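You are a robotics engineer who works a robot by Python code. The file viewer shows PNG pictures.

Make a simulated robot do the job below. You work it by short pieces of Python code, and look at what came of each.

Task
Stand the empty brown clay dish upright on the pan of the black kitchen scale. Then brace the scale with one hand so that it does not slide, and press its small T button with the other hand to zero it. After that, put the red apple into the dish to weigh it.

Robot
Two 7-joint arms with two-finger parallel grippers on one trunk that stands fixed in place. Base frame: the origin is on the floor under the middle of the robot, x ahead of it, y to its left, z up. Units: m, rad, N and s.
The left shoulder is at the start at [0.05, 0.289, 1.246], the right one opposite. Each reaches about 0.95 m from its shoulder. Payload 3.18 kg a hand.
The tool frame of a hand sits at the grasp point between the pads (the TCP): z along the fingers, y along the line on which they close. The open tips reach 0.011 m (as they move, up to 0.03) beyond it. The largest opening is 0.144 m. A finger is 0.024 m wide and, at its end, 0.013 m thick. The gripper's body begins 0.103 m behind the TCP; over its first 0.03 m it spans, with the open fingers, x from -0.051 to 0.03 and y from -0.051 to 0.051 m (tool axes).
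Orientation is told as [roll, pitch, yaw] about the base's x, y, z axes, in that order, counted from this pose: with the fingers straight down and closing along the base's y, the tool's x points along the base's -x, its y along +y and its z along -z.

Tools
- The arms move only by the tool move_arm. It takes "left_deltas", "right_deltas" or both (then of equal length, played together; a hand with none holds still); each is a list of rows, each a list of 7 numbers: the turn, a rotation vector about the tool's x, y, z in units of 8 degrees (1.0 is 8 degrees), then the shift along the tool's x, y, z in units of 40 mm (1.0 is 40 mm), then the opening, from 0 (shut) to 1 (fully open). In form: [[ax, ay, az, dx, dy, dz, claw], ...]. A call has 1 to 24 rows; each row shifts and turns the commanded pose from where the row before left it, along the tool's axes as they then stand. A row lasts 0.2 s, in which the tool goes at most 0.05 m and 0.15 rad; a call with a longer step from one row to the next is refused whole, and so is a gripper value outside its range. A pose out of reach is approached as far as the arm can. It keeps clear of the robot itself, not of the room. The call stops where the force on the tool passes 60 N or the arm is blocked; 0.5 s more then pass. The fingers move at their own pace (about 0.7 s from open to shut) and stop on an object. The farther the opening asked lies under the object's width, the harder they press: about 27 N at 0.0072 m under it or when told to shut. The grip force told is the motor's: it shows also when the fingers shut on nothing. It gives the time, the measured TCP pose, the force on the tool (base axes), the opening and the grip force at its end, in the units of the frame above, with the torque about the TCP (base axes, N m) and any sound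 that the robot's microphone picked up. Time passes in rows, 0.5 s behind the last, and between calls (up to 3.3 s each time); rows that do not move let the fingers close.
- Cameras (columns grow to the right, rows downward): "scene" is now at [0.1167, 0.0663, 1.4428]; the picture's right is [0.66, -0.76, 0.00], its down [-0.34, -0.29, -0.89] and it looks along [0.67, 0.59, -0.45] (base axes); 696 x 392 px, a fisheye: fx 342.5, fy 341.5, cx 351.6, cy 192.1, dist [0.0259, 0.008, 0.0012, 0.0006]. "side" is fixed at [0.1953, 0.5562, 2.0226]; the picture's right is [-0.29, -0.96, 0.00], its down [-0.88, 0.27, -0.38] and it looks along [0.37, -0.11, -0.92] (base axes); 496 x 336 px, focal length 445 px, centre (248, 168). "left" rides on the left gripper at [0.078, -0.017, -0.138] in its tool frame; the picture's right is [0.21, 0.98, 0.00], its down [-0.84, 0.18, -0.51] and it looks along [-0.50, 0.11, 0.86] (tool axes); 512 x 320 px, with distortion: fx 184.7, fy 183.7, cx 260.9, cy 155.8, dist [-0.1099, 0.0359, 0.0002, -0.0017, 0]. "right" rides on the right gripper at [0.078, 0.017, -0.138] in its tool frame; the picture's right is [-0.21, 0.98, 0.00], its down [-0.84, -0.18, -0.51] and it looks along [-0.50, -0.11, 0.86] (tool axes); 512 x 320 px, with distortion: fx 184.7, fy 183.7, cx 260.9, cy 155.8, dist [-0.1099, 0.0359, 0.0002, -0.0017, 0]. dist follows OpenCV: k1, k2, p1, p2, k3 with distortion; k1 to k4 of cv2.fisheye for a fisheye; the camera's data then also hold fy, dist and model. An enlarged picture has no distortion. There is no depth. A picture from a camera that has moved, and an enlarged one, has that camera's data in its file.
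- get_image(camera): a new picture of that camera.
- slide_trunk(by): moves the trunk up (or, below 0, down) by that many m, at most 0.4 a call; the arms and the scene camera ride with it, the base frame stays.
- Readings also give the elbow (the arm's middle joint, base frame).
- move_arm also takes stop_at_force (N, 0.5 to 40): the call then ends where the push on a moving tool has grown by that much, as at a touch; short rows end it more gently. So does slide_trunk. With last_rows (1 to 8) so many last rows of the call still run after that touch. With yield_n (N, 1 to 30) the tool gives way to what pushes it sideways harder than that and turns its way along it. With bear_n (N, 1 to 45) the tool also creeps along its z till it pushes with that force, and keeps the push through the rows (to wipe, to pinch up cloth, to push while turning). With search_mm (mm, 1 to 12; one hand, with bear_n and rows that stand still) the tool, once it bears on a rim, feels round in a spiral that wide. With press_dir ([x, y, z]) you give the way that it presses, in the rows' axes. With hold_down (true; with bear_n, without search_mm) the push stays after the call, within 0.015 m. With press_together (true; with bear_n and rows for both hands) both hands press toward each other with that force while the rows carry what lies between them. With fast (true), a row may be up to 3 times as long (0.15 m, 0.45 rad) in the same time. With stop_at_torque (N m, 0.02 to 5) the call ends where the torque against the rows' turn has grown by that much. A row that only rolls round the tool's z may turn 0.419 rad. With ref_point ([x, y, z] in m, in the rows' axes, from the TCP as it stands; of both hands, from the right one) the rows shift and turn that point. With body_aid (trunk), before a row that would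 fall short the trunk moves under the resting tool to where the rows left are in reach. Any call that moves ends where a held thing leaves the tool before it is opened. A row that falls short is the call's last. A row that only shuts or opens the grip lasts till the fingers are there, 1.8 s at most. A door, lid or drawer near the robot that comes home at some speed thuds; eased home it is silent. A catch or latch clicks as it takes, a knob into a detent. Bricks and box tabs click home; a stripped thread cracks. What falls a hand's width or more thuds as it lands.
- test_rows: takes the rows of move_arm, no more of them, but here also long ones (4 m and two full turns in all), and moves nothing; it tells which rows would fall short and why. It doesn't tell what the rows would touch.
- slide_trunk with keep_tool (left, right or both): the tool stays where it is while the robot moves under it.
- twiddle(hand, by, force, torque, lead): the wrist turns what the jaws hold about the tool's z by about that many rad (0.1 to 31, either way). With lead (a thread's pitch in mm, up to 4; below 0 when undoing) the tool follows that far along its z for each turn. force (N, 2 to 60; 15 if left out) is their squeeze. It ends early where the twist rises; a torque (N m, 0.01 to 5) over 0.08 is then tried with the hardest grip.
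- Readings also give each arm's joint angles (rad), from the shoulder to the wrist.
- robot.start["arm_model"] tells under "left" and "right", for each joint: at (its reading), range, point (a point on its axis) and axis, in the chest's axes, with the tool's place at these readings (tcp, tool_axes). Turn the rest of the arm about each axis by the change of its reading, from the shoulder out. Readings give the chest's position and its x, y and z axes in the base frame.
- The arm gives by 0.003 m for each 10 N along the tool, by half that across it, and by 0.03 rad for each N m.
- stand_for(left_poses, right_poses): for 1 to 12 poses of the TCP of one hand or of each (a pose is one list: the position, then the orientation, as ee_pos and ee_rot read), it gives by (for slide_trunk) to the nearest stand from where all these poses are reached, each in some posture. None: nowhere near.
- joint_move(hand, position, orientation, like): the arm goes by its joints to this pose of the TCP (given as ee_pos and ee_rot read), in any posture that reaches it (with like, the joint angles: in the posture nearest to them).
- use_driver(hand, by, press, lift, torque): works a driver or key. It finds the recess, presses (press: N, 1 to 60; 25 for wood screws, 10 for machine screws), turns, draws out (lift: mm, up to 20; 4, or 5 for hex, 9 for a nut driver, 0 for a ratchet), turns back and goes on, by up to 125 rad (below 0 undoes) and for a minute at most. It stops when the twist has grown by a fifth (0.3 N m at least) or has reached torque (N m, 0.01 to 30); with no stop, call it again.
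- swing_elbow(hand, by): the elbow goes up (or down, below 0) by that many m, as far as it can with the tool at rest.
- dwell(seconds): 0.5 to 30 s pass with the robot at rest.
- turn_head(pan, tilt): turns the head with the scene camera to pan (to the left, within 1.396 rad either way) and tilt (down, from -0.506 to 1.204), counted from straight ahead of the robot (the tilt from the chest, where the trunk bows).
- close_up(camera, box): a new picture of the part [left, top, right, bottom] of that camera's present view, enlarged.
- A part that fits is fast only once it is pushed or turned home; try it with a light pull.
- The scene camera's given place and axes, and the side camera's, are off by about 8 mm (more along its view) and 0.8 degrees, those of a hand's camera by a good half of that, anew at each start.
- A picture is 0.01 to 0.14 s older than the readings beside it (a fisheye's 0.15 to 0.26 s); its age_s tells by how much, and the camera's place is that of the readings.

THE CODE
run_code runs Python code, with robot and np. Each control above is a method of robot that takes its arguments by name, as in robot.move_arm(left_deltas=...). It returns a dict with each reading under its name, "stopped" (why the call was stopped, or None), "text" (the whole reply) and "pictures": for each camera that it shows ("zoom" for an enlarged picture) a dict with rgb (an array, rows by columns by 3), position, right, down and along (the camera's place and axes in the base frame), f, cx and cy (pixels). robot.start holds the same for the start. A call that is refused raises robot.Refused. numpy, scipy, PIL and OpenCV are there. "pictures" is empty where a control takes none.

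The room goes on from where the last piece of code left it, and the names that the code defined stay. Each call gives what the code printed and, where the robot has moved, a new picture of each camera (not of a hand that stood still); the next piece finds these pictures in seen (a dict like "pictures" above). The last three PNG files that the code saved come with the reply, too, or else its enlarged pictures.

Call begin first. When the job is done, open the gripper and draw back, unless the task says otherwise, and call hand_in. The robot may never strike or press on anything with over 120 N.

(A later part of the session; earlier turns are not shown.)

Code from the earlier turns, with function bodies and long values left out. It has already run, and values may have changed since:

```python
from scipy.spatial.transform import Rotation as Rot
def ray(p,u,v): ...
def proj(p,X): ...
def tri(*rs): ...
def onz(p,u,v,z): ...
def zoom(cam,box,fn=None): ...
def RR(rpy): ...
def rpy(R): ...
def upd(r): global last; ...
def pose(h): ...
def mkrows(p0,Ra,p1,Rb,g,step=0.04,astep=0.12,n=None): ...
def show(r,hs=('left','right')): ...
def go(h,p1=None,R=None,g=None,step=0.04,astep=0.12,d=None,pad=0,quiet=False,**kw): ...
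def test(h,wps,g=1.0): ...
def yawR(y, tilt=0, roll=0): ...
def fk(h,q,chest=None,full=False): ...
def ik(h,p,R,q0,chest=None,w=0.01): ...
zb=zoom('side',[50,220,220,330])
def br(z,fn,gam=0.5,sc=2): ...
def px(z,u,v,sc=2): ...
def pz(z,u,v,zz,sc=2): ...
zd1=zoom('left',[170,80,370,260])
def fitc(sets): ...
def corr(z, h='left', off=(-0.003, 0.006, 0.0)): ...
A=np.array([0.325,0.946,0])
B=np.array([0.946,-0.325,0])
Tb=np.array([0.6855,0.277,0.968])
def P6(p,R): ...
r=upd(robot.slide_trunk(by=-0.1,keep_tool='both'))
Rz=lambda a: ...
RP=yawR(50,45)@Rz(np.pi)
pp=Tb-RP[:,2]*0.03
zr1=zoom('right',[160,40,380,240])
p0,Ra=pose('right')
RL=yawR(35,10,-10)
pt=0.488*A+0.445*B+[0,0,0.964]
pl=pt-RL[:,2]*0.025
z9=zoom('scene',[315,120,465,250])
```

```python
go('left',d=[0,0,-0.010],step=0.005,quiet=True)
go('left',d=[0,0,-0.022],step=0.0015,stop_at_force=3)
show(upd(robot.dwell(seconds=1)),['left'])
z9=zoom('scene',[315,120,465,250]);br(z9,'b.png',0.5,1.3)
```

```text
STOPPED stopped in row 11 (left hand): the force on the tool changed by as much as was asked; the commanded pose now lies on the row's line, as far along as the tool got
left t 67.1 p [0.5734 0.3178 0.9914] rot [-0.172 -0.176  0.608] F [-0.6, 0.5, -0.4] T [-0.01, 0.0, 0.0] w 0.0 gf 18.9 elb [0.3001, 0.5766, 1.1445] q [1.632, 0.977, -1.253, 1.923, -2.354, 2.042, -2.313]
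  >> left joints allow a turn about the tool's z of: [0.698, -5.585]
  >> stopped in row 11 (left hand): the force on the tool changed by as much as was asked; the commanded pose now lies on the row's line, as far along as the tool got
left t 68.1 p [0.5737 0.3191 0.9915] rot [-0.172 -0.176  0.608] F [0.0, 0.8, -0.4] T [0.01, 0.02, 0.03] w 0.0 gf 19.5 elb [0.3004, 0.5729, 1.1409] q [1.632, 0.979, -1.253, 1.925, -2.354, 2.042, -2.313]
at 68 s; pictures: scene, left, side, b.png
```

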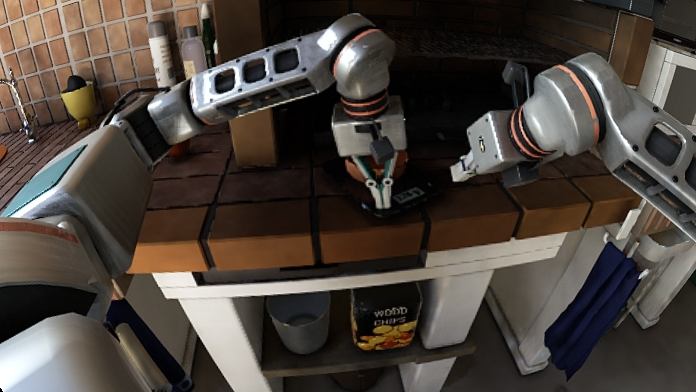

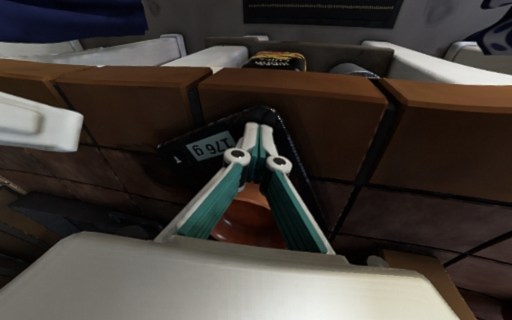

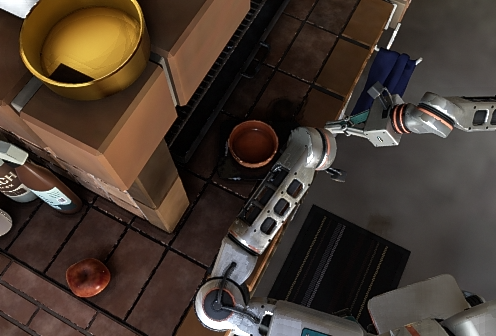

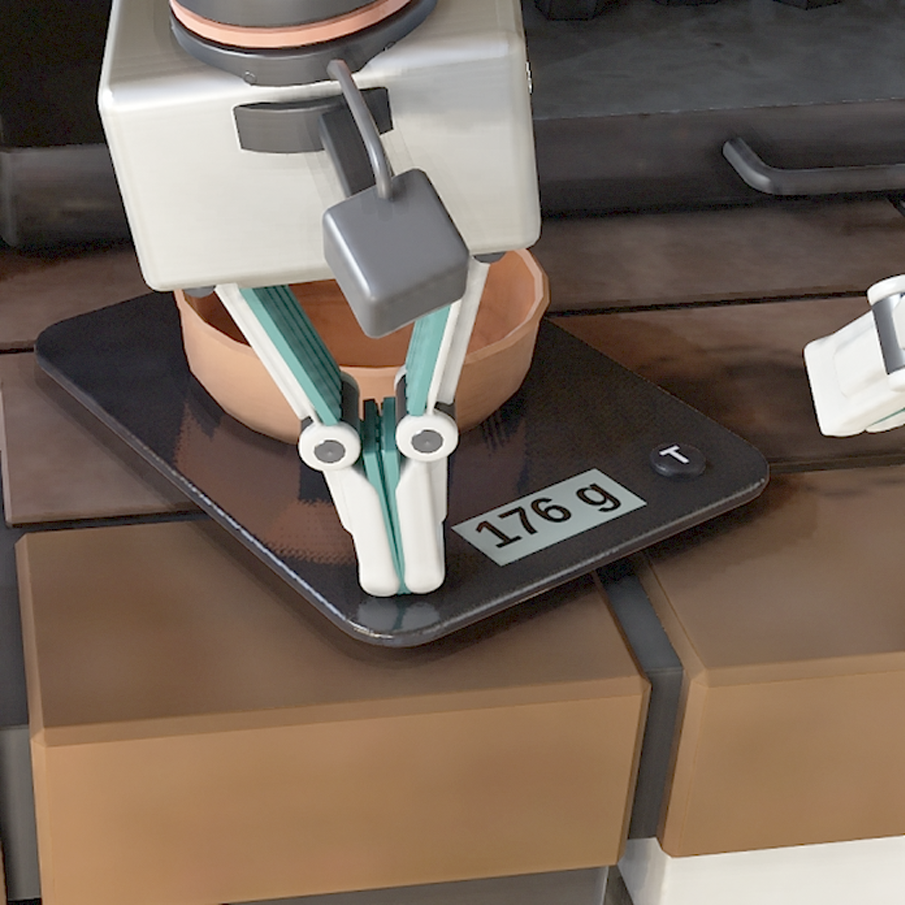

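```python
p0,Ra=pose('left')
pd=[float(x) for x in Ra.T@np.array([0,0,-1.])]
r=upd(robot.move_arm(left_deltas=[[0,0,0,0,0,0,0]]*10,bear_n=4,hold_down=True,press_dir=pd));show(r,['left'])
show(upd(robot.dwell(seconds=1.5)),['left'])
z9=zoom('scene',[315,120,465,250]);br(z9,'b.png',0.5,1.3)
```

```text
left t 70.2 p [0.5737 0.3191 0.9914] rot [-0.174 -0.176  0.608] F [0.4, -0.5, 4.2] T [0.0, 0.03, 0.0] w 0.0 gf 19.8 elb [0.3006, 0.5757, 1.1449] q [1.63, 0.981, -1.253, 1.925, -2.354, 2.04, -2.313]
  >> left joints allow a turn about the tool's z of: [0.698, -5.585]
left t 71.7 p [0.5736 0.3191 0.9914] rot [-0.174 -0.176  0.608] F [-0.4, -0.3, 3.7] T [0.02, 0.03, 0.0] w 0.0 gf 19.2 elb [0.3006, 0.5757, 1.1449] q [1.63, 0.981, -1.253, 1.925, -2.354, 2.04, -2.313]
at 72 s; pictures: scene, side, b.png
```

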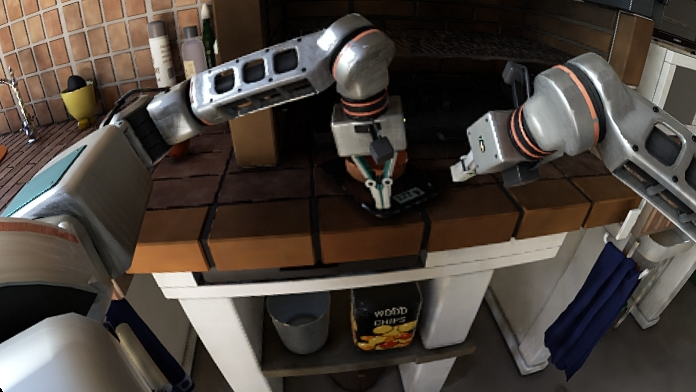

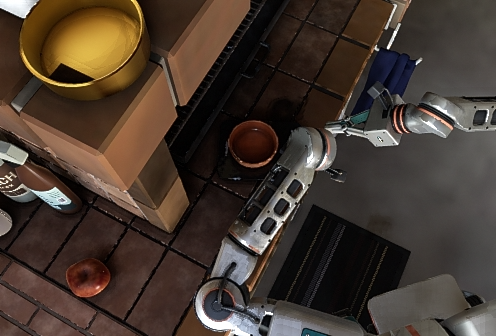

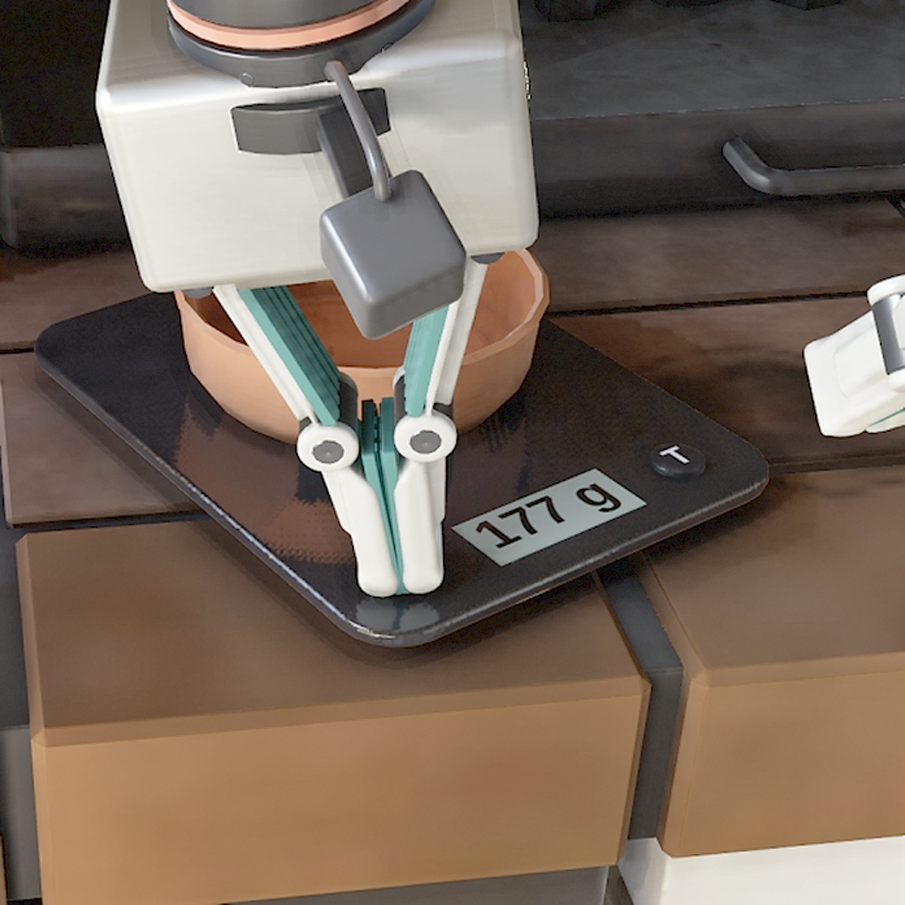

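```python
r=upd(robot.move_arm(left_deltas=[[0,0,0,0,0,0,0]]*8,bear_n=6,hold_down=True,press_dir=pd));show(r,['left'])
Tb=np.array([0.6843,0.277,0.968])
tipo=np.array([-0.010,0,0.024])
pr=Tb-RP@tipo
test('right',[(pr+[0,0,0.02],RP),(pr+[0,0,-0.004],RP)],g=0)
go('right',pr+[0,0,0.02],RP,step=0.02)
show(upd(robot.dwell(seconds=0.5)))
zr1=zoom('right',[190,70,330,200]);br(zr1,'a.png',0.55)
z9=zoom('scene',[365,150,465,230]);br(z9,'b.png',0.5,1.3)
zl9=zoom('left',[110,90,280,200]);br(zl9,'c.png',0.5,2)
```

```text
left t 73.5 p [0.5736 0.3191 0.9913] rot [-0.174 -0.176  0.608] F [-0.2, 0.4, 6.0] T [0.0, 0.06, -0.02] w 0.0 gf 18.6 elb [0.3006, 0.5757, 1.1449] q [1.63, 0.981, -1.253, 1.925, -2.354, 2.04, -2.313]
  >> left joints allow a turn about the tool's z of: [0.698, -5.585]
3 every row is in reach
right t 75.2 p [0.6771 0.2712 1.0124] rot [ 0.     0.785 -2.264] F [-0.3, 0.5, -0.3] T [0.0, -0.03, -0.02] w 0.0 gf 21.3 elb [0.4161, -0.1625, 1.1352] q [1.63, -0.264, -1.333, 0.96, -2.347, 1.182, 0.056]
  >> right joints allow a turn about the tool's z of: [0.698, -1.745]
left t 75.7 p [0.5736 0.3191 0.9913] rot [-0.173 -0.179  0.609] F [0.2, 0.8, 5.7] T [-0.02, 0.01, 0.02] w 0.0 gf 20.1 elb [0.3006, 0.5757, 1.1449] q [1.63, 0.981, -1.253, 1.927, -2.354, 2.04, -2.311]
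right t 75.7 p [0.6773 0.2707 1.0123] rot [ 0.002  0.789 -2.264] F [0.6, 0.2, -0.1] T [-0.02, -0.03, 0.01] w 0.0 gf 21.7 elb [0.4144, -0.1638, 1.1346] q [1.63, -0.262, -1.333, 0.963, -2.351, 1.18, 0.059]
at 76 s; pictures: scene, right, side, a.png, b.png, c.png
```

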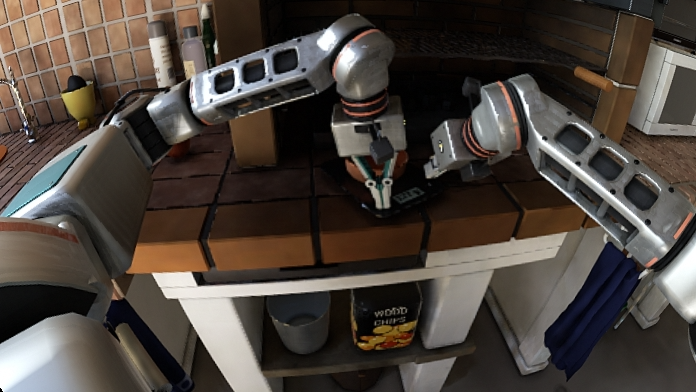

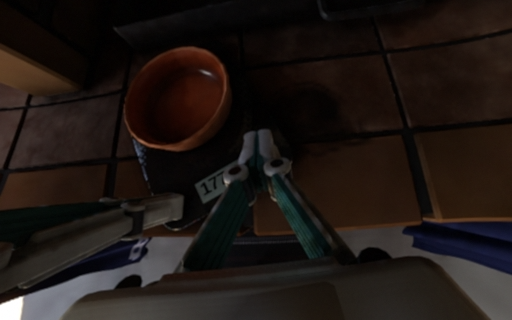

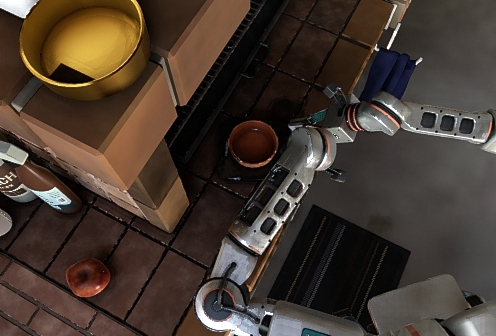

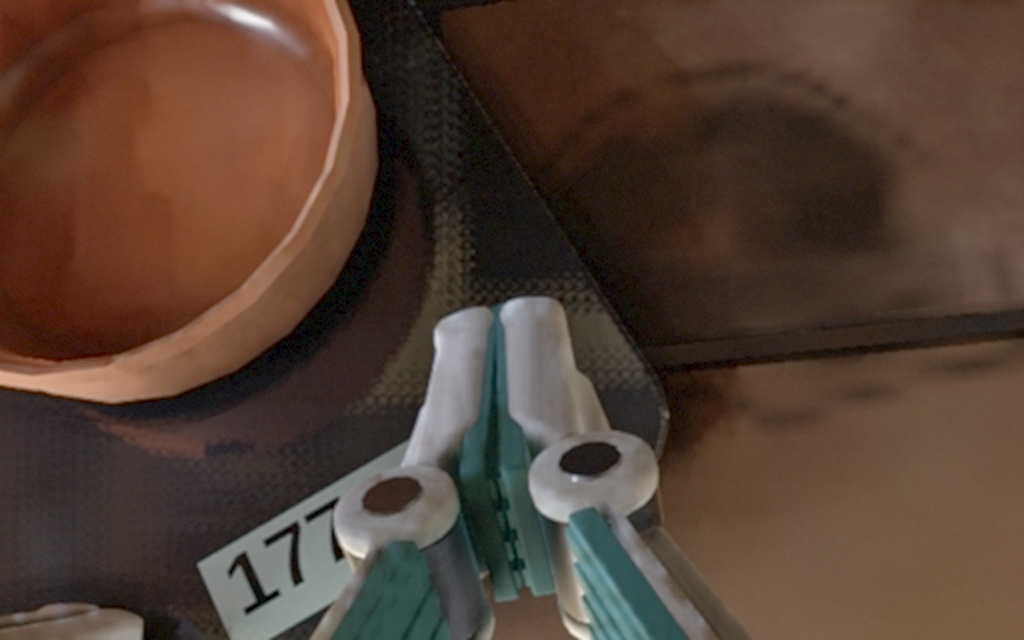

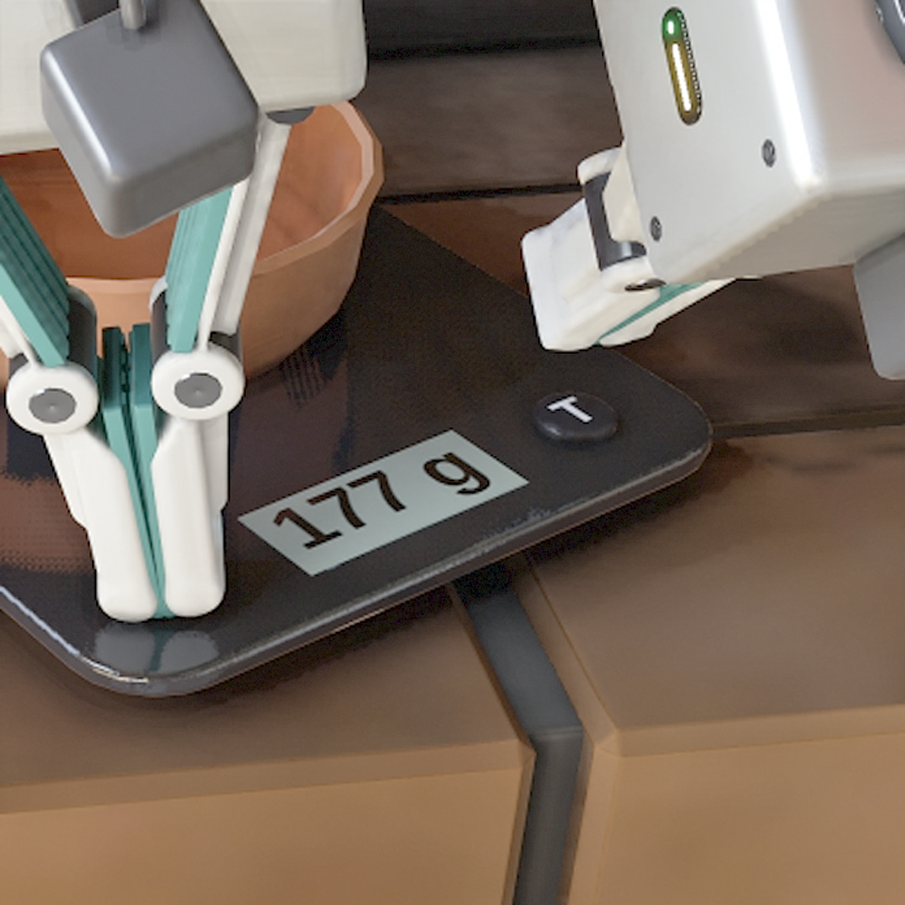

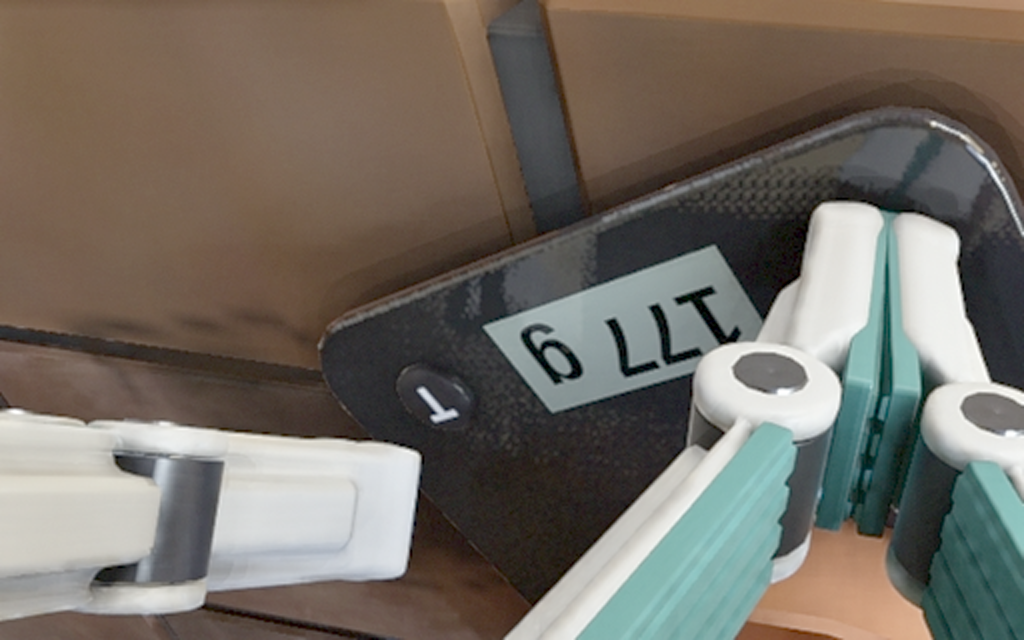

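```python
go('right',pr+[0,0,0.007],RP,step=0.005)
show(upd(robot.dwell(seconds=0.5)))
p0,Ra=pose('right')
z9=zoom('scene',[400,160,450,205]);br(z9,'b.png',0.5,1)
zl9=zoom('left',[140,130,220,185]);br(zl9,'c.png',0.5,2)
pts=[Tb,p0+Ra@tipo,p0+Ra@(tipo+[0,0.011,0]),p0+Ra@(tipo+[0,-0.011,0]),(p0+Ra@tipo)*[1,1,0]+[0,0,0.968]]
print(np.array(pts));print(proj(z9,pts));print(proj(corr(zl9),pts)*2)
```

```text
right t 76.8 p [0.6783 0.2667 0.9984] rot [ 0.     0.779 -2.273] F [0.0, -0.9, 0.6] T [0.0, 0.0, -0.02] w 0.0 gf 21.9 elb [0.4162, -0.165, 1.1282] q [1.613, -0.258, -1.347, 0.969, -2.361, 1.173, 0.075]
  >> right joints allow a turn about the tool's z of: [0.873, -1.745]
left t 77.3 p [0.5736 0.3191 0.9913] rot [-0.173 -0.178  0.608] F [0.3, 0.8, 5.5] T [0.0, 0.04, 0.0] w 0.0 gf 19.9 elb [0.3006, 0.5757, 1.1449] q [1.63, 0.981, -1.253, 1.927, -2.354, 2.04, -2.313]
right t 77.3 p [0.6782 0.2668 0.9987] rot [ 0.     0.779 -2.273] F [-0.2, 0.9, 0.8] T [-0.05, 0.0, 0.0] w 0.0 gf 21.5 elb [0.4162, -0.165, 1.1282] q [1.613, -0.258, -1.346, 0.967, -2.361, 1.175, 0.075]
[[0.6843 0.277  0.968 ]
 [0.6845 0.2742 0.9746]
 [0.6929 0.2671 0.9746]
 [0.6761 0.2813 0.9746]
 [0.6845 0.2742 0.968 ]]
[[354.9254 356.9575]
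 [368.4362 338.3437]
 [408.9328 333.2494]
 [327.6944 343.469 ]
 [365.1134 360.1888]]
[[461.415  336.5189]
 [403.0612 359.5739]
 [313.4546 352.3627]
 [494.5781 366.9388]
 [439.0333 321.0534]]
at 77 s; pictures: scene, right, side, b.png, c.png
```

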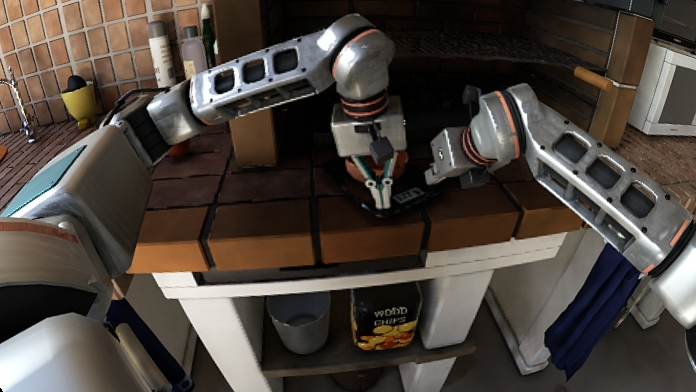

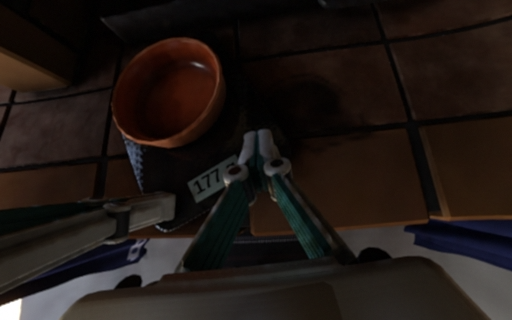

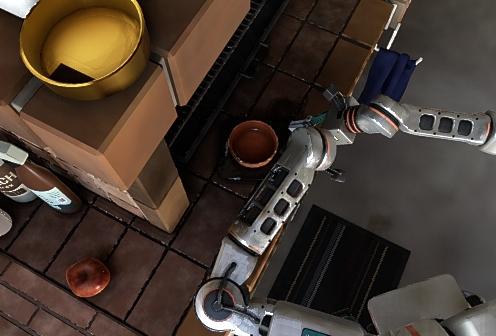

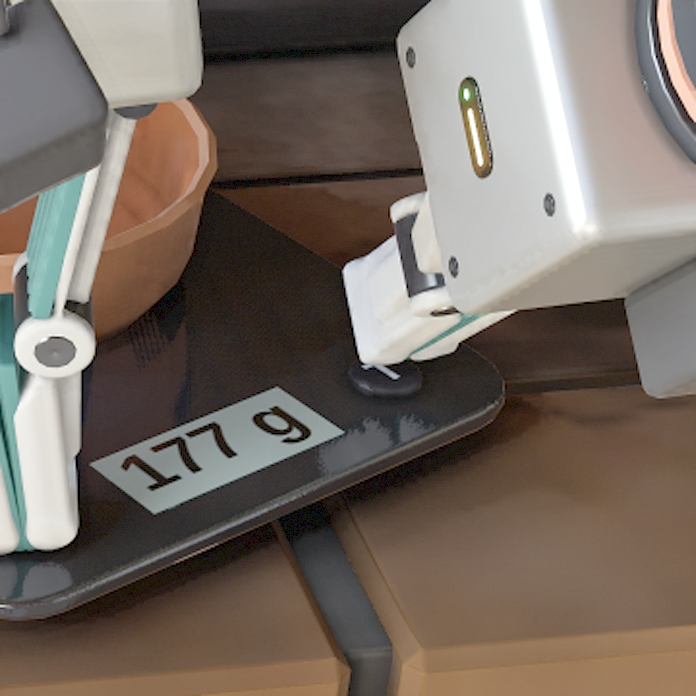

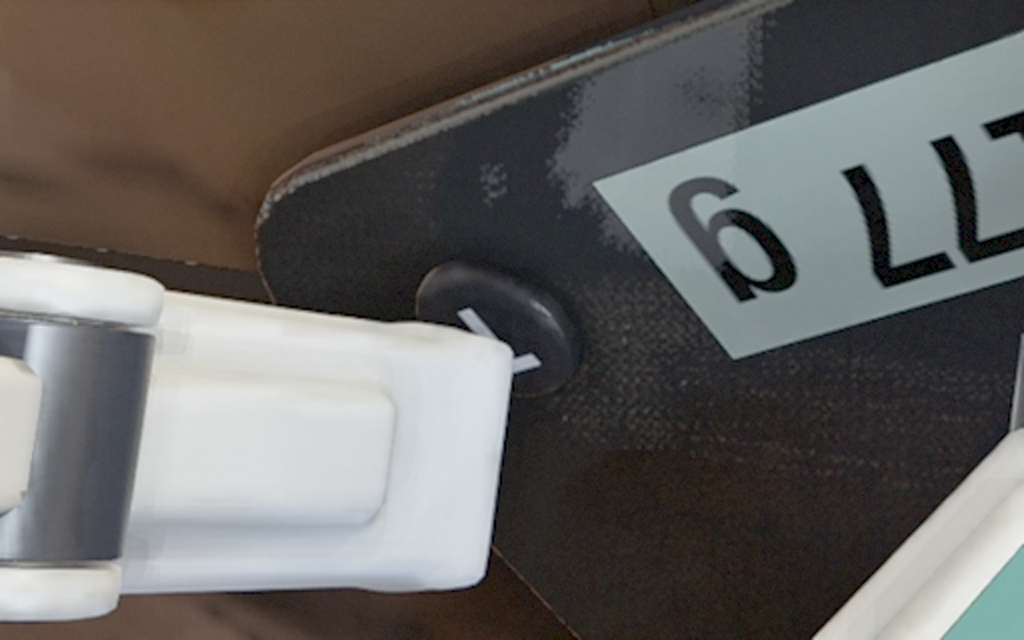

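```python
go('right',d=[-0.003,0.0042,0.0],R=RP)
upd(robot.dwell(seconds=0.5))
z9=zoom('scene',[400,160,450,205]);br(z9,'a.png',0.5,1)
p0,Ra=pose('right')
rows=mkrows(p0,Ra,p0+[0,0,-0.014],Ra,0.0,n=12)+mkrows(p0,Ra,p0+[0,0,0.012],Ra,0.0,n=3)
r=upd(robot.move_arm(right_deltas=rows,stop_at_force=6,last_rows=3));show(r)
z9=zoom('scene',[365,150,465,230]);br(z9,'b.png',0.5,1)
show(upd(robot.dwell(seconds=2)))
z9=zoom('scene',[365,150,465,230]);br(z9,'c.png',0.5,1)
```

```text
right t 77.9 p [0.6775 0.2738 0.9973] rot [ 0.001  0.788 -2.262] F [0.3, 0.1, -0.1] T [0.01, 0.02, -0.07] w 0.0 gf 21.1 elb [0.4131, -0.1613, 1.1266] q [1.609, -0.267, -1.347, 0.962, -2.363, 1.161, 0.075]
  >> right joints allow a turn about the tool's z of: [0.698, -1.571]
left t 82.3 p [0.5736 0.3191 0.9914] rot [-0.173 -0.179  0.608] F [-0.3, 0.5, 6.0] T [0.02, 0.04, 0.0] w 0.0 gf 19.6 elb [0.3006, 0.5757, 1.1449] q [1.63, 0.981, -1.253, 1.927, -2.354, 2.04, -2.313]
right t 82.3 p [0.6758 0.2727 1.0003] rot [ 0.003  0.785 -2.264] F [-0.4, 0.1, -0.3] T [-0.02, 0.02, -0.01] w 0.0 gf 22.3 elb [0.4161, -0.165, 1.1289] q [1.616, -0.265, -1.347, 0.967, -2.358, 1.168, 0.075]
  >> right joints allow a turn about the tool's z of: [0.698, -1.571]
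  >> a touch in row 12; it went on from row 13
  >> heard: click
left t 84.3 p [0.5736 0.3191 0.9914] rot [-0.173 -0.179  0.608] F [0.3, 0.6, 5.0] T [-0.02, 0.06, -0.01] w 0.0 gf 18.8 elb [0.3006, 0.5757, 1.1449] q [1.63, 0.981, -1.253, 1.927, -2.354, 2.04, -2.313]
right t 84.3 p [0.6759 0.2727 1.0005] rot [ 0.001  0.785 -2.264] F [0.0, -0.2, -0.2] T [-0.01, 0.01, -0.02] w 0.0 gf 21.8 elb [0.4161, -0.165, 1.1289] q [1.616, -0.265, -1.347, 0.965, -2.356, 1.168, 0.075]
at 84 s; pictures: scene, right, side, a.png, b.png, c.png
```

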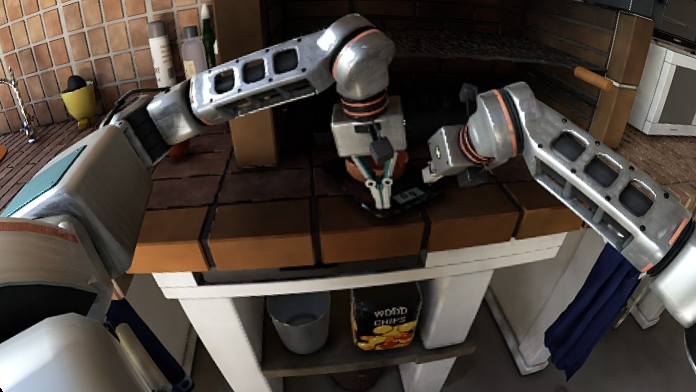

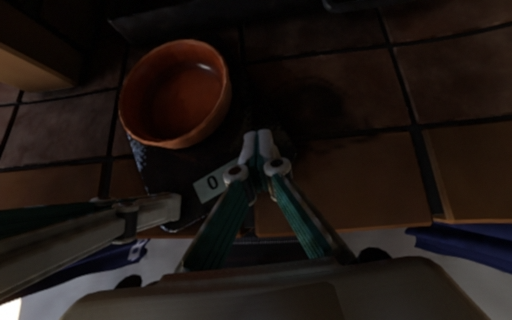

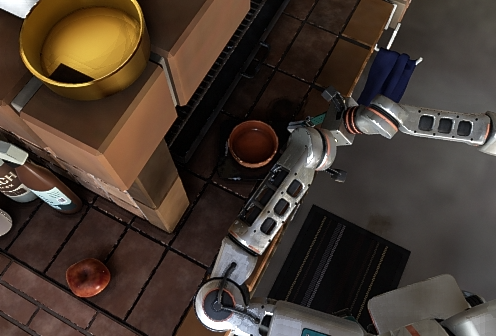

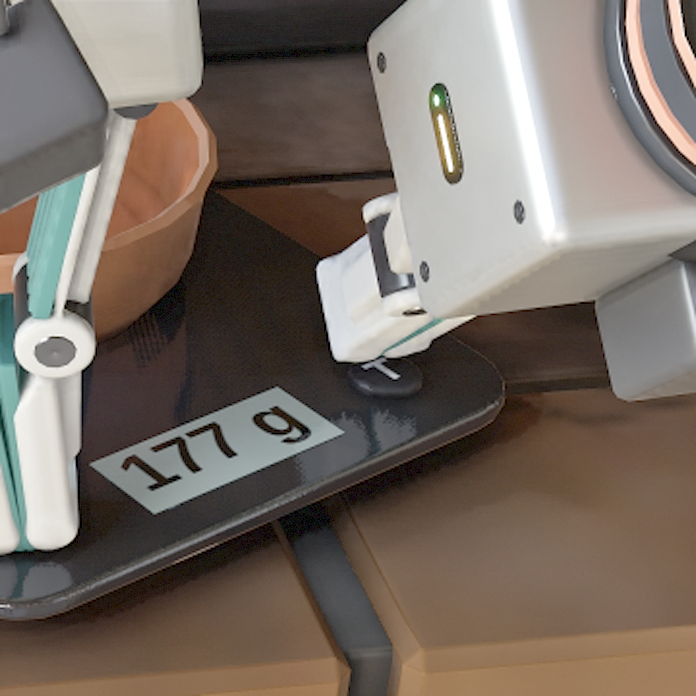

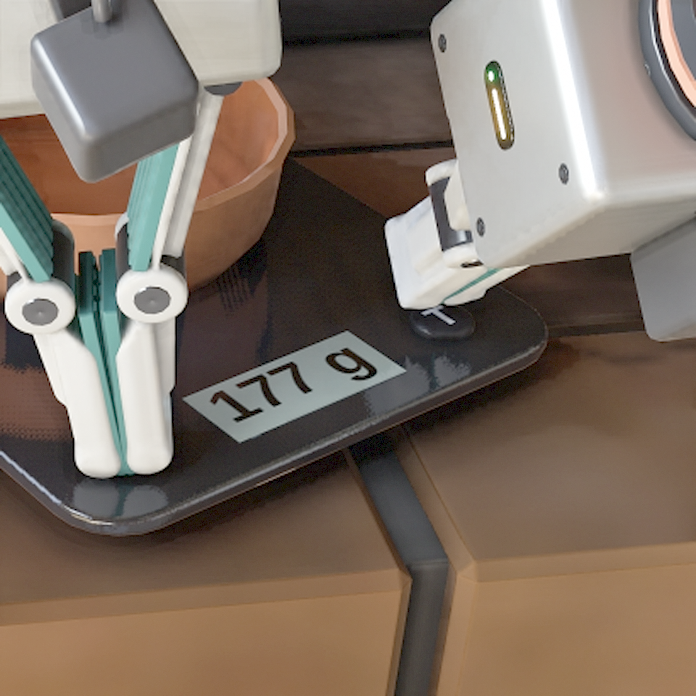

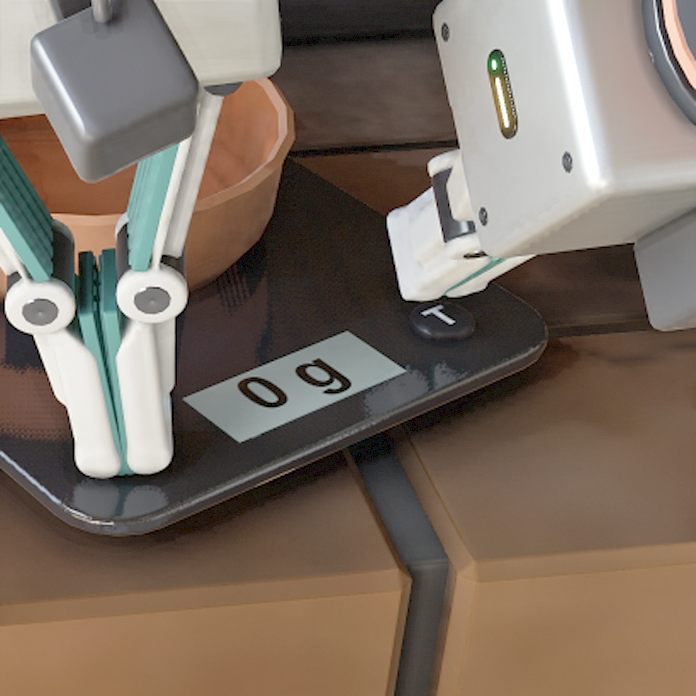

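```python
go('right',d=[-0.02,-0.025,0.04],step=0.015,quiet=True)
go('right',[0.50,-0.05,1.12],RP,step=0.035)
go('left',d=[0,0,0.02],step=0.007,quiet=True)
go('left',[0.50,0.38,1.08],yawR(55,10),step=0.025,g=0.0)
go('left',g=1.0)
upd(robot.dwell(seconds=1))
z9=zoom('scene',[315,120,465,250]);br(z9,'b.png',0.55,1)
ap=np.array([0.457,0.863,0.99])
for y in (55,65,75,90):
  for t in (15,25,35):
    R=yawR(y,t)
    print(y,t,end=' ')
    test('left',[([0.40,0.50,1.10],yawR(y,10)),([0.36,0.70,1.10],R),(ap-R[:,2]*0.1,R),(ap,R),(ap+[0,0,0.05],R)])
```

```text
right t 88.0 p [ 0.4987 -0.0507  1.1186] rot [ 0.002  0.789 -2.268] F [-0.6, 0.5, -0.2] T [-0.03, -0.01, 0.01] w 0.0 gf 21.3 elb [0.3683, -0.5038, 1.1809] q [1.758, 0.703, -1.157, 2.241, -2.189, 1.534, 0.274]
  >> right joints allow a turn about the tool's z of: [3.316, -3.491]
left t 90.7 p [0.5014 0.3797 1.0818] rot [-0.005 -0.169  0.965] F [0.5, -0.3, -0.2] T [-0.03, 0.02, 0.0] w 0.0 gf 19.7 elb [0.2675, 0.5884, 1.2164] q [2.002, 1.045, -1.452, 1.944, -2.412, 2.492, -2.255]
  >> left joints allow a turn about the tool's z of: [0.873, -5.411]
left t 92.0 p [0.4999 0.3806 1.0829] rot [-0.005 -0.17   0.966] F [0.9, -0.4, 0.4] T [-0.01, -0.01, 0.0] w 0.1439 gf 0.1 elb [0.2689, 0.586, 1.2169] q [2.005, 1.044, -1.456, 1.944, -2.412, 2.496, -2.257]
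  >> left joints allow a turn about the tool's z of: [0.873, -5.411]
55 15 10 left hand would fall short: row 3, 4, 5, 6, 7, 8, 9, 10 (row 3: joint 6, 7 at its end (1 is at the shoulder); short by 0.007 m and 0.0 rad; another posture of the arm reaches the last pose; with body_aid the robot looks for a place from which the rows are in reach)
55 25 10 left hand would fall short: row 3, 4, 5, 6, 7, 8, 10 (row 3: joint 5, 6, 7 at its end (1 is at the shoulder); short by 0.005 m and 0.0 rad; another posture of the arm reaches the last pose; with body_aid the robot looks for a place from which the rows are in reach)
55 35 9 left hand would fall short: row 3 (row 3: joint 5, 6, 7 at its end (1 is at the shoulder); short by 0.005 m and 0.017 rad; another posture of the arm reaches the last pose; with body_aid the robot looks for a place from which the rows are in reach)
65 15 10 left hand would fall short: row 4, 5, 6, 7, 8, 10 (row 4: joint 1, 6 at its end (1 is at the shoulder); short by 0.067 m and 0.035 rad; another posture of the arm reaches the last pose; with body_aid the robot looks for a place from which the rows are in reach)
65 25 10 left hand would fall short: row 3, 4, 5, 6, 7, 8, 9, 10 (row 3: joint 1, 6 at its end (1 is at the shoulder); short by 0.004 m and 0.0 rad; another posture of the arm reaches the last pose; with body_aid the robot looks for a place from which the rows are in reach)
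65 35 9 left hand would fall short: row 3, 4, 5, 6, 7, 8, 9 (row 3: joint 5, 6 at its end (1 is at the shoulder); short by 0.009 m and 0.017 rad; another posture of the arm reaches the last pose; with body_aid the robot looks for a place from which the rows are in reach)
75 15 10 left hand would fall short: row 4, 5, 6, 7 (row 4: joint 1, 6 at its end (1 is at the shoulder); short by 0.067 m and 0.035 rad; another posture of the arm reaches the last pose; with body_aid the robot looks for a place from which the rows are in reach)
75 25 9 left hand would fall short: row 3, 4, 5, 6, 7, 8 (row 3: joint 1, 6 at its end (1 is at the shoulder); short by 0.004 m and 0.0 rad; another posture of the arm reaches the last pose; with body_aid the robot looks for a place from which the rows are in reach)
75 35 9 left hand would fall short: row 3, 4, 5, 6, 7, 8, 9 (row 3: joint 1, 5, 6 at its end (1 is at the shoulder); short by 0.006 m and 0.017 rad; another posture of the arm reaches the last pose; with body_aid the robot looks for a place from which the rows are in reach)
90 15 11 left hand would fall short: row 4, 5, 6, 7, 8 (row 4: joint 1, 6 at its end (1 is at the shoulder); short by 0.004 m and 0.0 rad; another posture of the arm reaches the last pose; with body_aid the robot looks for a place from which the rows are in reach)
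90 25 11 left hand would fall short: row 4, 5, 6, 7, 8 (row 4: joint 1, 6 at its end (1 is at the shoulder); short by 0.005 m and 0.0 rad; another posture of the arm reaches the last pose; with body_aid the robot looks for a place from which the rows are in reach)
90 35 10 left hand would fall short: row 4, 5, 6, 7, 8, 9, 10 (row 4: joint 1, 6 at its end (1 is at the shoulder); short by 0.006 m and 0.017 rad; another posture of the arm reaches the last pose; with body_aid the robot looks for a place from which the rows are in reach)
at 93 s; pictures: scene, right, left, side, b.png
```

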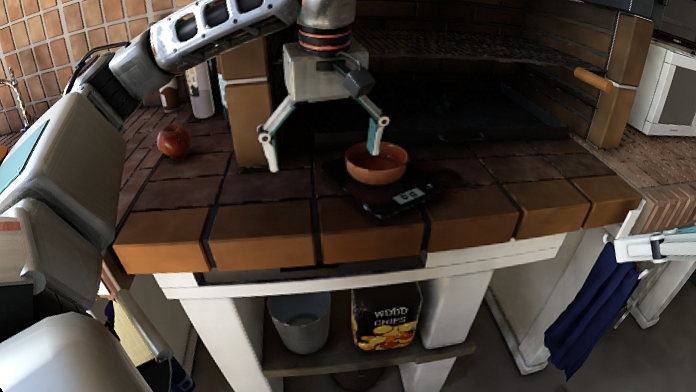

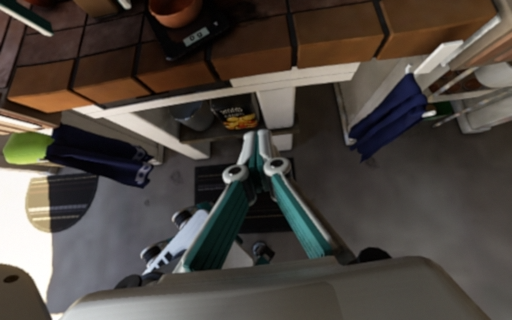

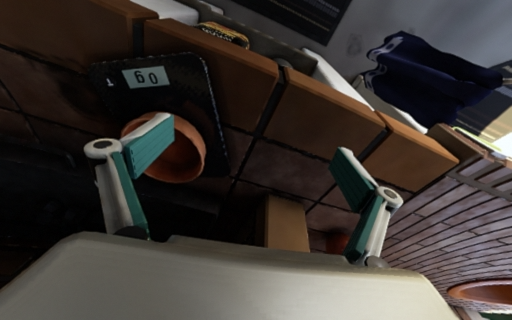

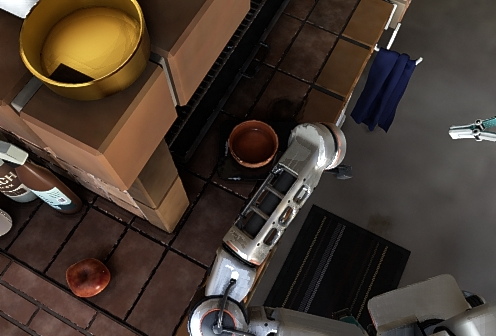

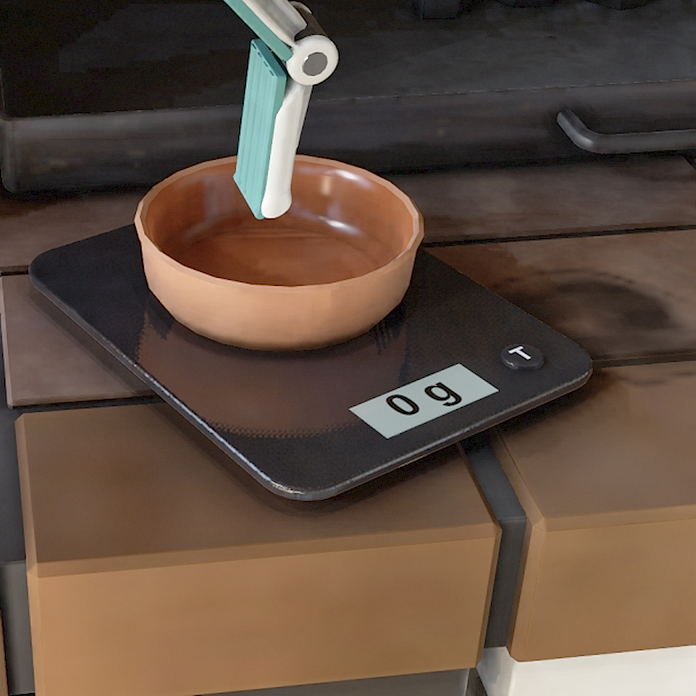

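```python
r=upd(robot.slide_trunk(by=0.1,keep_tool='both'));show(r);print(r['chest position'])
go('left',[0.46,0.44,1.06],yawR(62,8),step=0.025)
for y in (62,70,80):
  for t in (12,20,28):
    R=yawR(y,t)
    print(y,t,end=' ')
    test('left',[([0.38,0.62,1.06],yawR(y,10)),([0.40,0.76,1.08],R),(ap-R[:,2]*0.08,R),(ap,R),(ap+[0,0,0.05],R)])
```

```text
left t 95.2 p [0.5014 0.3792 1.0805] rot [-0.004 -0.17   0.966] F [0.1, 0.6, 0.0] T [-0.01, -0.02, 0.01] w 0.1439 gf 0.1 elb [0.2541, 0.591, 1.2707] q [1.679, 1.063, -1.468, 1.977, -2.402, 2.224, -2.072]
right t 95.2 p [ 0.4996 -0.0486  1.1187] rot [-0.001  0.786 -2.271] F [0.5, 0.4, 0.1] T [0.01, 0.02, 0.0] w 0.0 gf 21.0 elb [0.3391, -0.5135, 1.2307] q [1.478, 0.742, -1.306, 2.265, -2.367, 1.354, 0.328]
[0.0311, 0.001, 1.2463]
left t 96.6 p [0.4611 0.439  1.0618] rot [ 0.003 -0.139  1.077] F [-0.3, 0.9, -0.9] T [0.01, -0.02, 0.0] w 0.1439 gf 0.1 elb [0.1905, 0.6244, 1.2571] q [1.642, 1.258, -1.463, 2.053, -2.375, 2.19, -2.054]
  >> left joints allow a turn about the tool's z of: [1.047, -5.411]
62 12 8 every row is in reach
62 20 7 every row is in reach
62 28 7 every row is in reach
70 12 8 every row is in reach
70 20 7 every row is in reach
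70 28 7 every row is in reach
80 12 8 every row is in reach
80 20 7 every row is in reach
80 28 7 every row is in reach
at 97 s; pictures: scene, left, side
```

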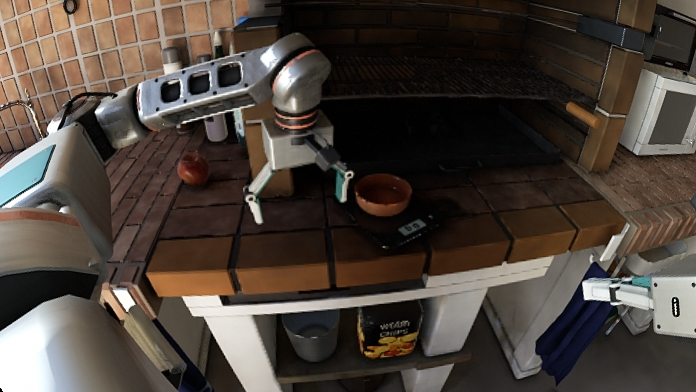

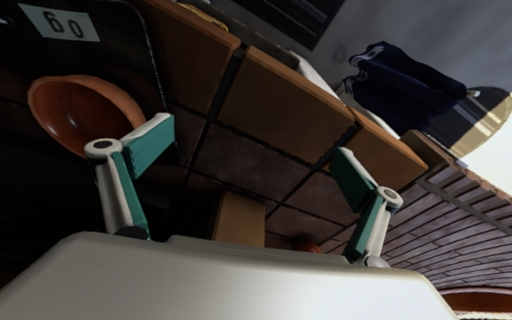

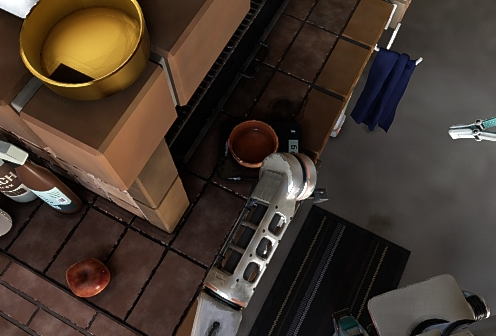

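```python
go('left',[0.37,0.62,1.06],yawR(62,10),step=0.03,quiet=True)
go('left',[0.385,0.76,1.08],yawR(62,14),step=0.03)
upd(robot.dwell(seconds=0.5))
za1=zoom('left',[180,90,350,240]);br(za1,'a.png',0.7)
za0=zoom('scene',[165,140,225,195]);br(za0,'b.png',0.7,1)
go('left',[0.44,0.835,1.08],yawR(62,14),step=0.02)
upd(robot.dwell(seconds=0.5))
za2=zoom('left',[170,50,350,220]);br(za2,'c.png',0.7)
```

```text
left t 100.0 p [0.3847 0.7615 1.0817] rot [ 0.007 -0.243  1.083] F [0.2, 0.4, -0.1] T [0.05, 0.0, -0.02] w 0.1439 gf 0.0 elb [0.0321, 0.6562, 1.2555] q [1.515, 1.703, -1.306, 1.63, -2.438, 2.03, -2.836]
  >> left joints allow a turn about the tool's z of: [0.175, -5.934]
left t 102.2 p [0.4392 0.8341 1.0839] rot [ 0.003 -0.249  1.084] F [0.1, 0.6, 0.9] T [0.02, 0.05, -0.01] w 0.1439 gf 0.2 elb [0.1056, 0.6531, 1.2641] q [1.496, 1.503, -1.283, 1.204, -2.459, 1.941, -3.014]
  >> left joints allow a turn about the tool's z of: [0.0, -5.934]
at 103 s; pictures: scene, left, side, a.png, b.png, c.png
```

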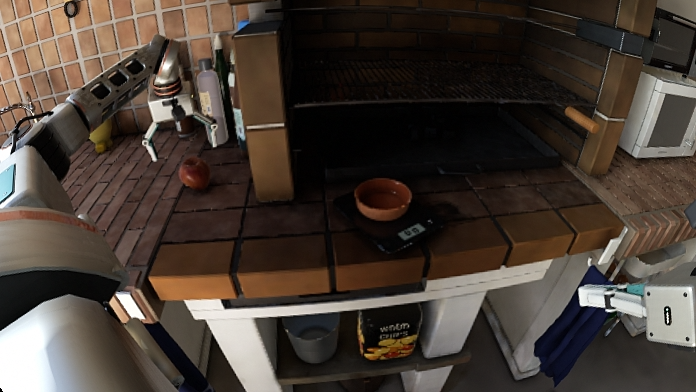

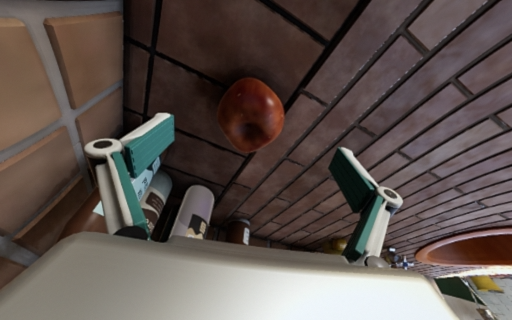

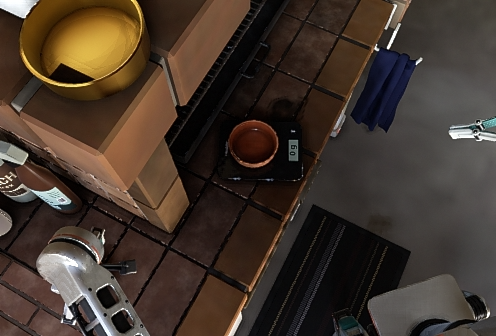

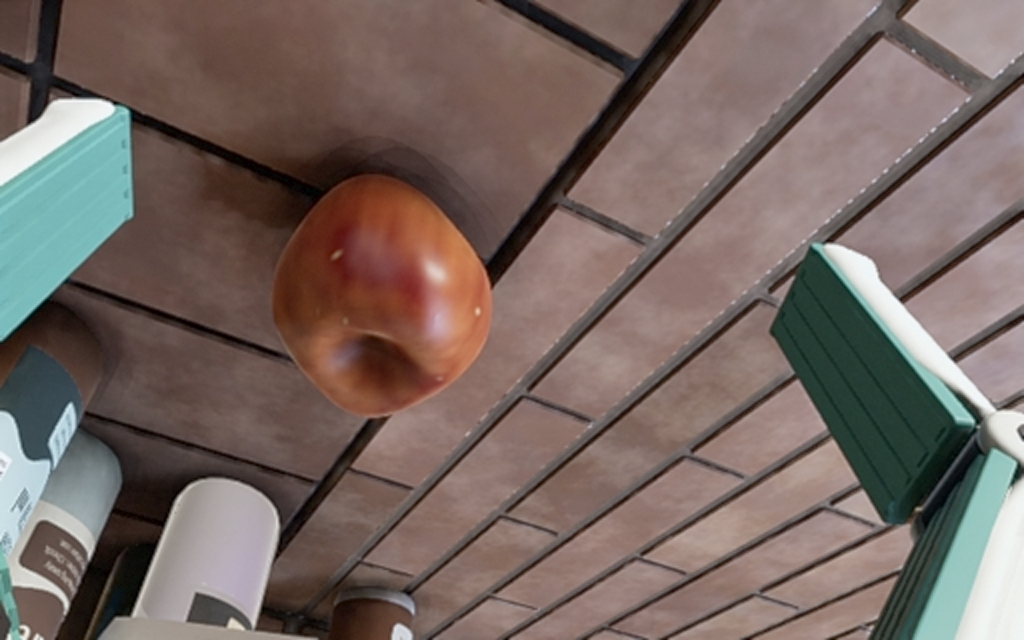

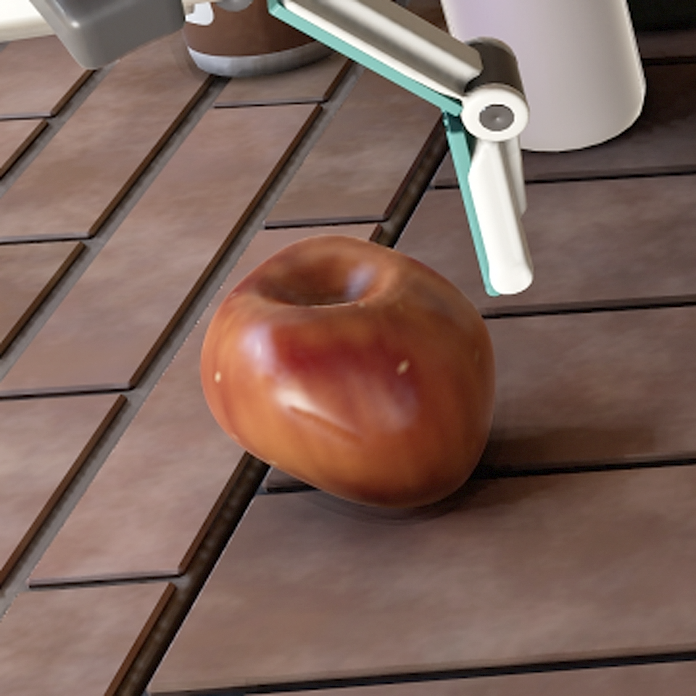

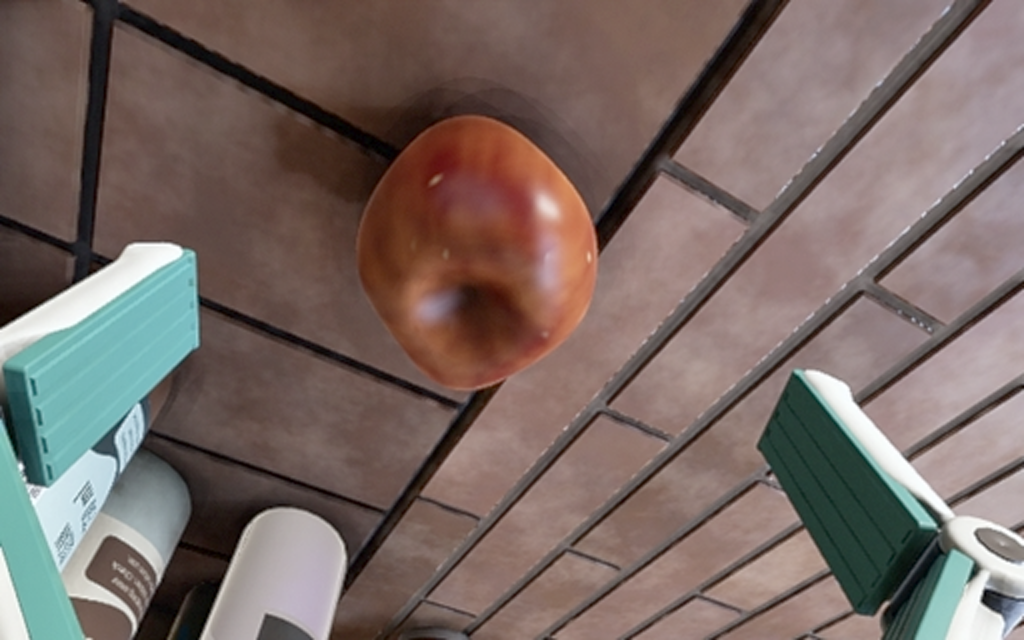

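```python
c1,c2=corr(za1),corr(za2)
print('centre',tri(px(c1,381,295),px(c2,476,252)),tri(px(c1,381,295),px(c2,476,252),px(corr(zd1),515,500),ray(zb,111,175)))
print('spot1',tri(px(c1,337,255),px(c2,436,180),px(corr(zd1),481,483)))
print('spot2',tri(px(c1,478,311),px(c2,590,256),px(corr(zd1),583,501)))
ol=[(47,168),(52,150),(75,133),(115,119),(145,126),(168,150),(176,175),(170,195),(140,220),(105,233),(78,229),(58,205)]
O=np.array([onz(zb,u,v,0.99) for u,v in ol])
ol2=[(358,245),(368,200),(400,155),(440,121),(470,115),(510,127),(555,165),(588,210),(598,255),(588,300),(555,348),(510,376),(465,390),(425,375),(385,325),(363,285)]
O2=np.array([pz(c2,u,v,0.99) for u,v in ol2])
for y in range(40,131,10):
    d=np.array([-np.sin(np.radians(y)),np.cos(np.radians(y)),0]);f=np.array([d[1],-d[0],0])
    w=O@d;w2=O2@d
    print(y,round(np.ptp(w),4),round(np.ptp(w2),4),'contact offs',(O[w.argmax()]-O.mean(0))@f,(O[w.argmin()]-O.mean(0))@f)
print(O.mean(0),O2.mean(0),(O.max(0)+O.min(0))/2,(O2.max(0)+O2.min(0))/2)
```

```text
centre (array([0.459 , 0.8538, 0.9886]), [0.0005, 0.0005]) (array([0.4588, 0.8583, 0.9854]), [0.002, 0.0033, 0.0016, 0.0049])
spot1 (array([0.4577, 0.8164, 1.006 ]), [0.0009, 0.0008, 0.0007])
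spot2 (array([0.4172, 0.8542, 1.0071]), [0.0007, 0.0006, 0.0005])
40 0.0889 0.0914 contact offs -0.006135385278870753 0.002573739736383266
50 0.089 0.0881 contact offs 0.0017758999251877266 -0.005076669052994144
60 0.0865 0.0881 contact offs 0.009633225308668095 -0.012572825822114811
70 0.0872 0.0874 contact offs -0.004147023259687351 0.005156968516353177
80 0.0875 0.0897 contact offs 0.0035258618232747924 -0.002455772854820659
90 0.0851 0.0895 contact offs 0.0110916153789089 -0.009993896810481791
100 0.0867 0.0928 contact offs -0.008962867442274525 0.014686909057173124
110 0.0895 0.0983 contact offs -0.0013753849228477317 0.006852516618642839
120 0.0945 0.1044 contact offs -0.021790650905831967 0.019573382030916693
130 0.1002 0.1096 contact offs -0.013528727371192265 0.010796831794623799
[0.4538 0.8599 0.99  ] [0.4611 0.8557 0.99  ] [0.4538 0.859  0.99  ] [0.461  0.8612 0.99  ]
at 103 s; pictures: none, as the robot has not moved
```

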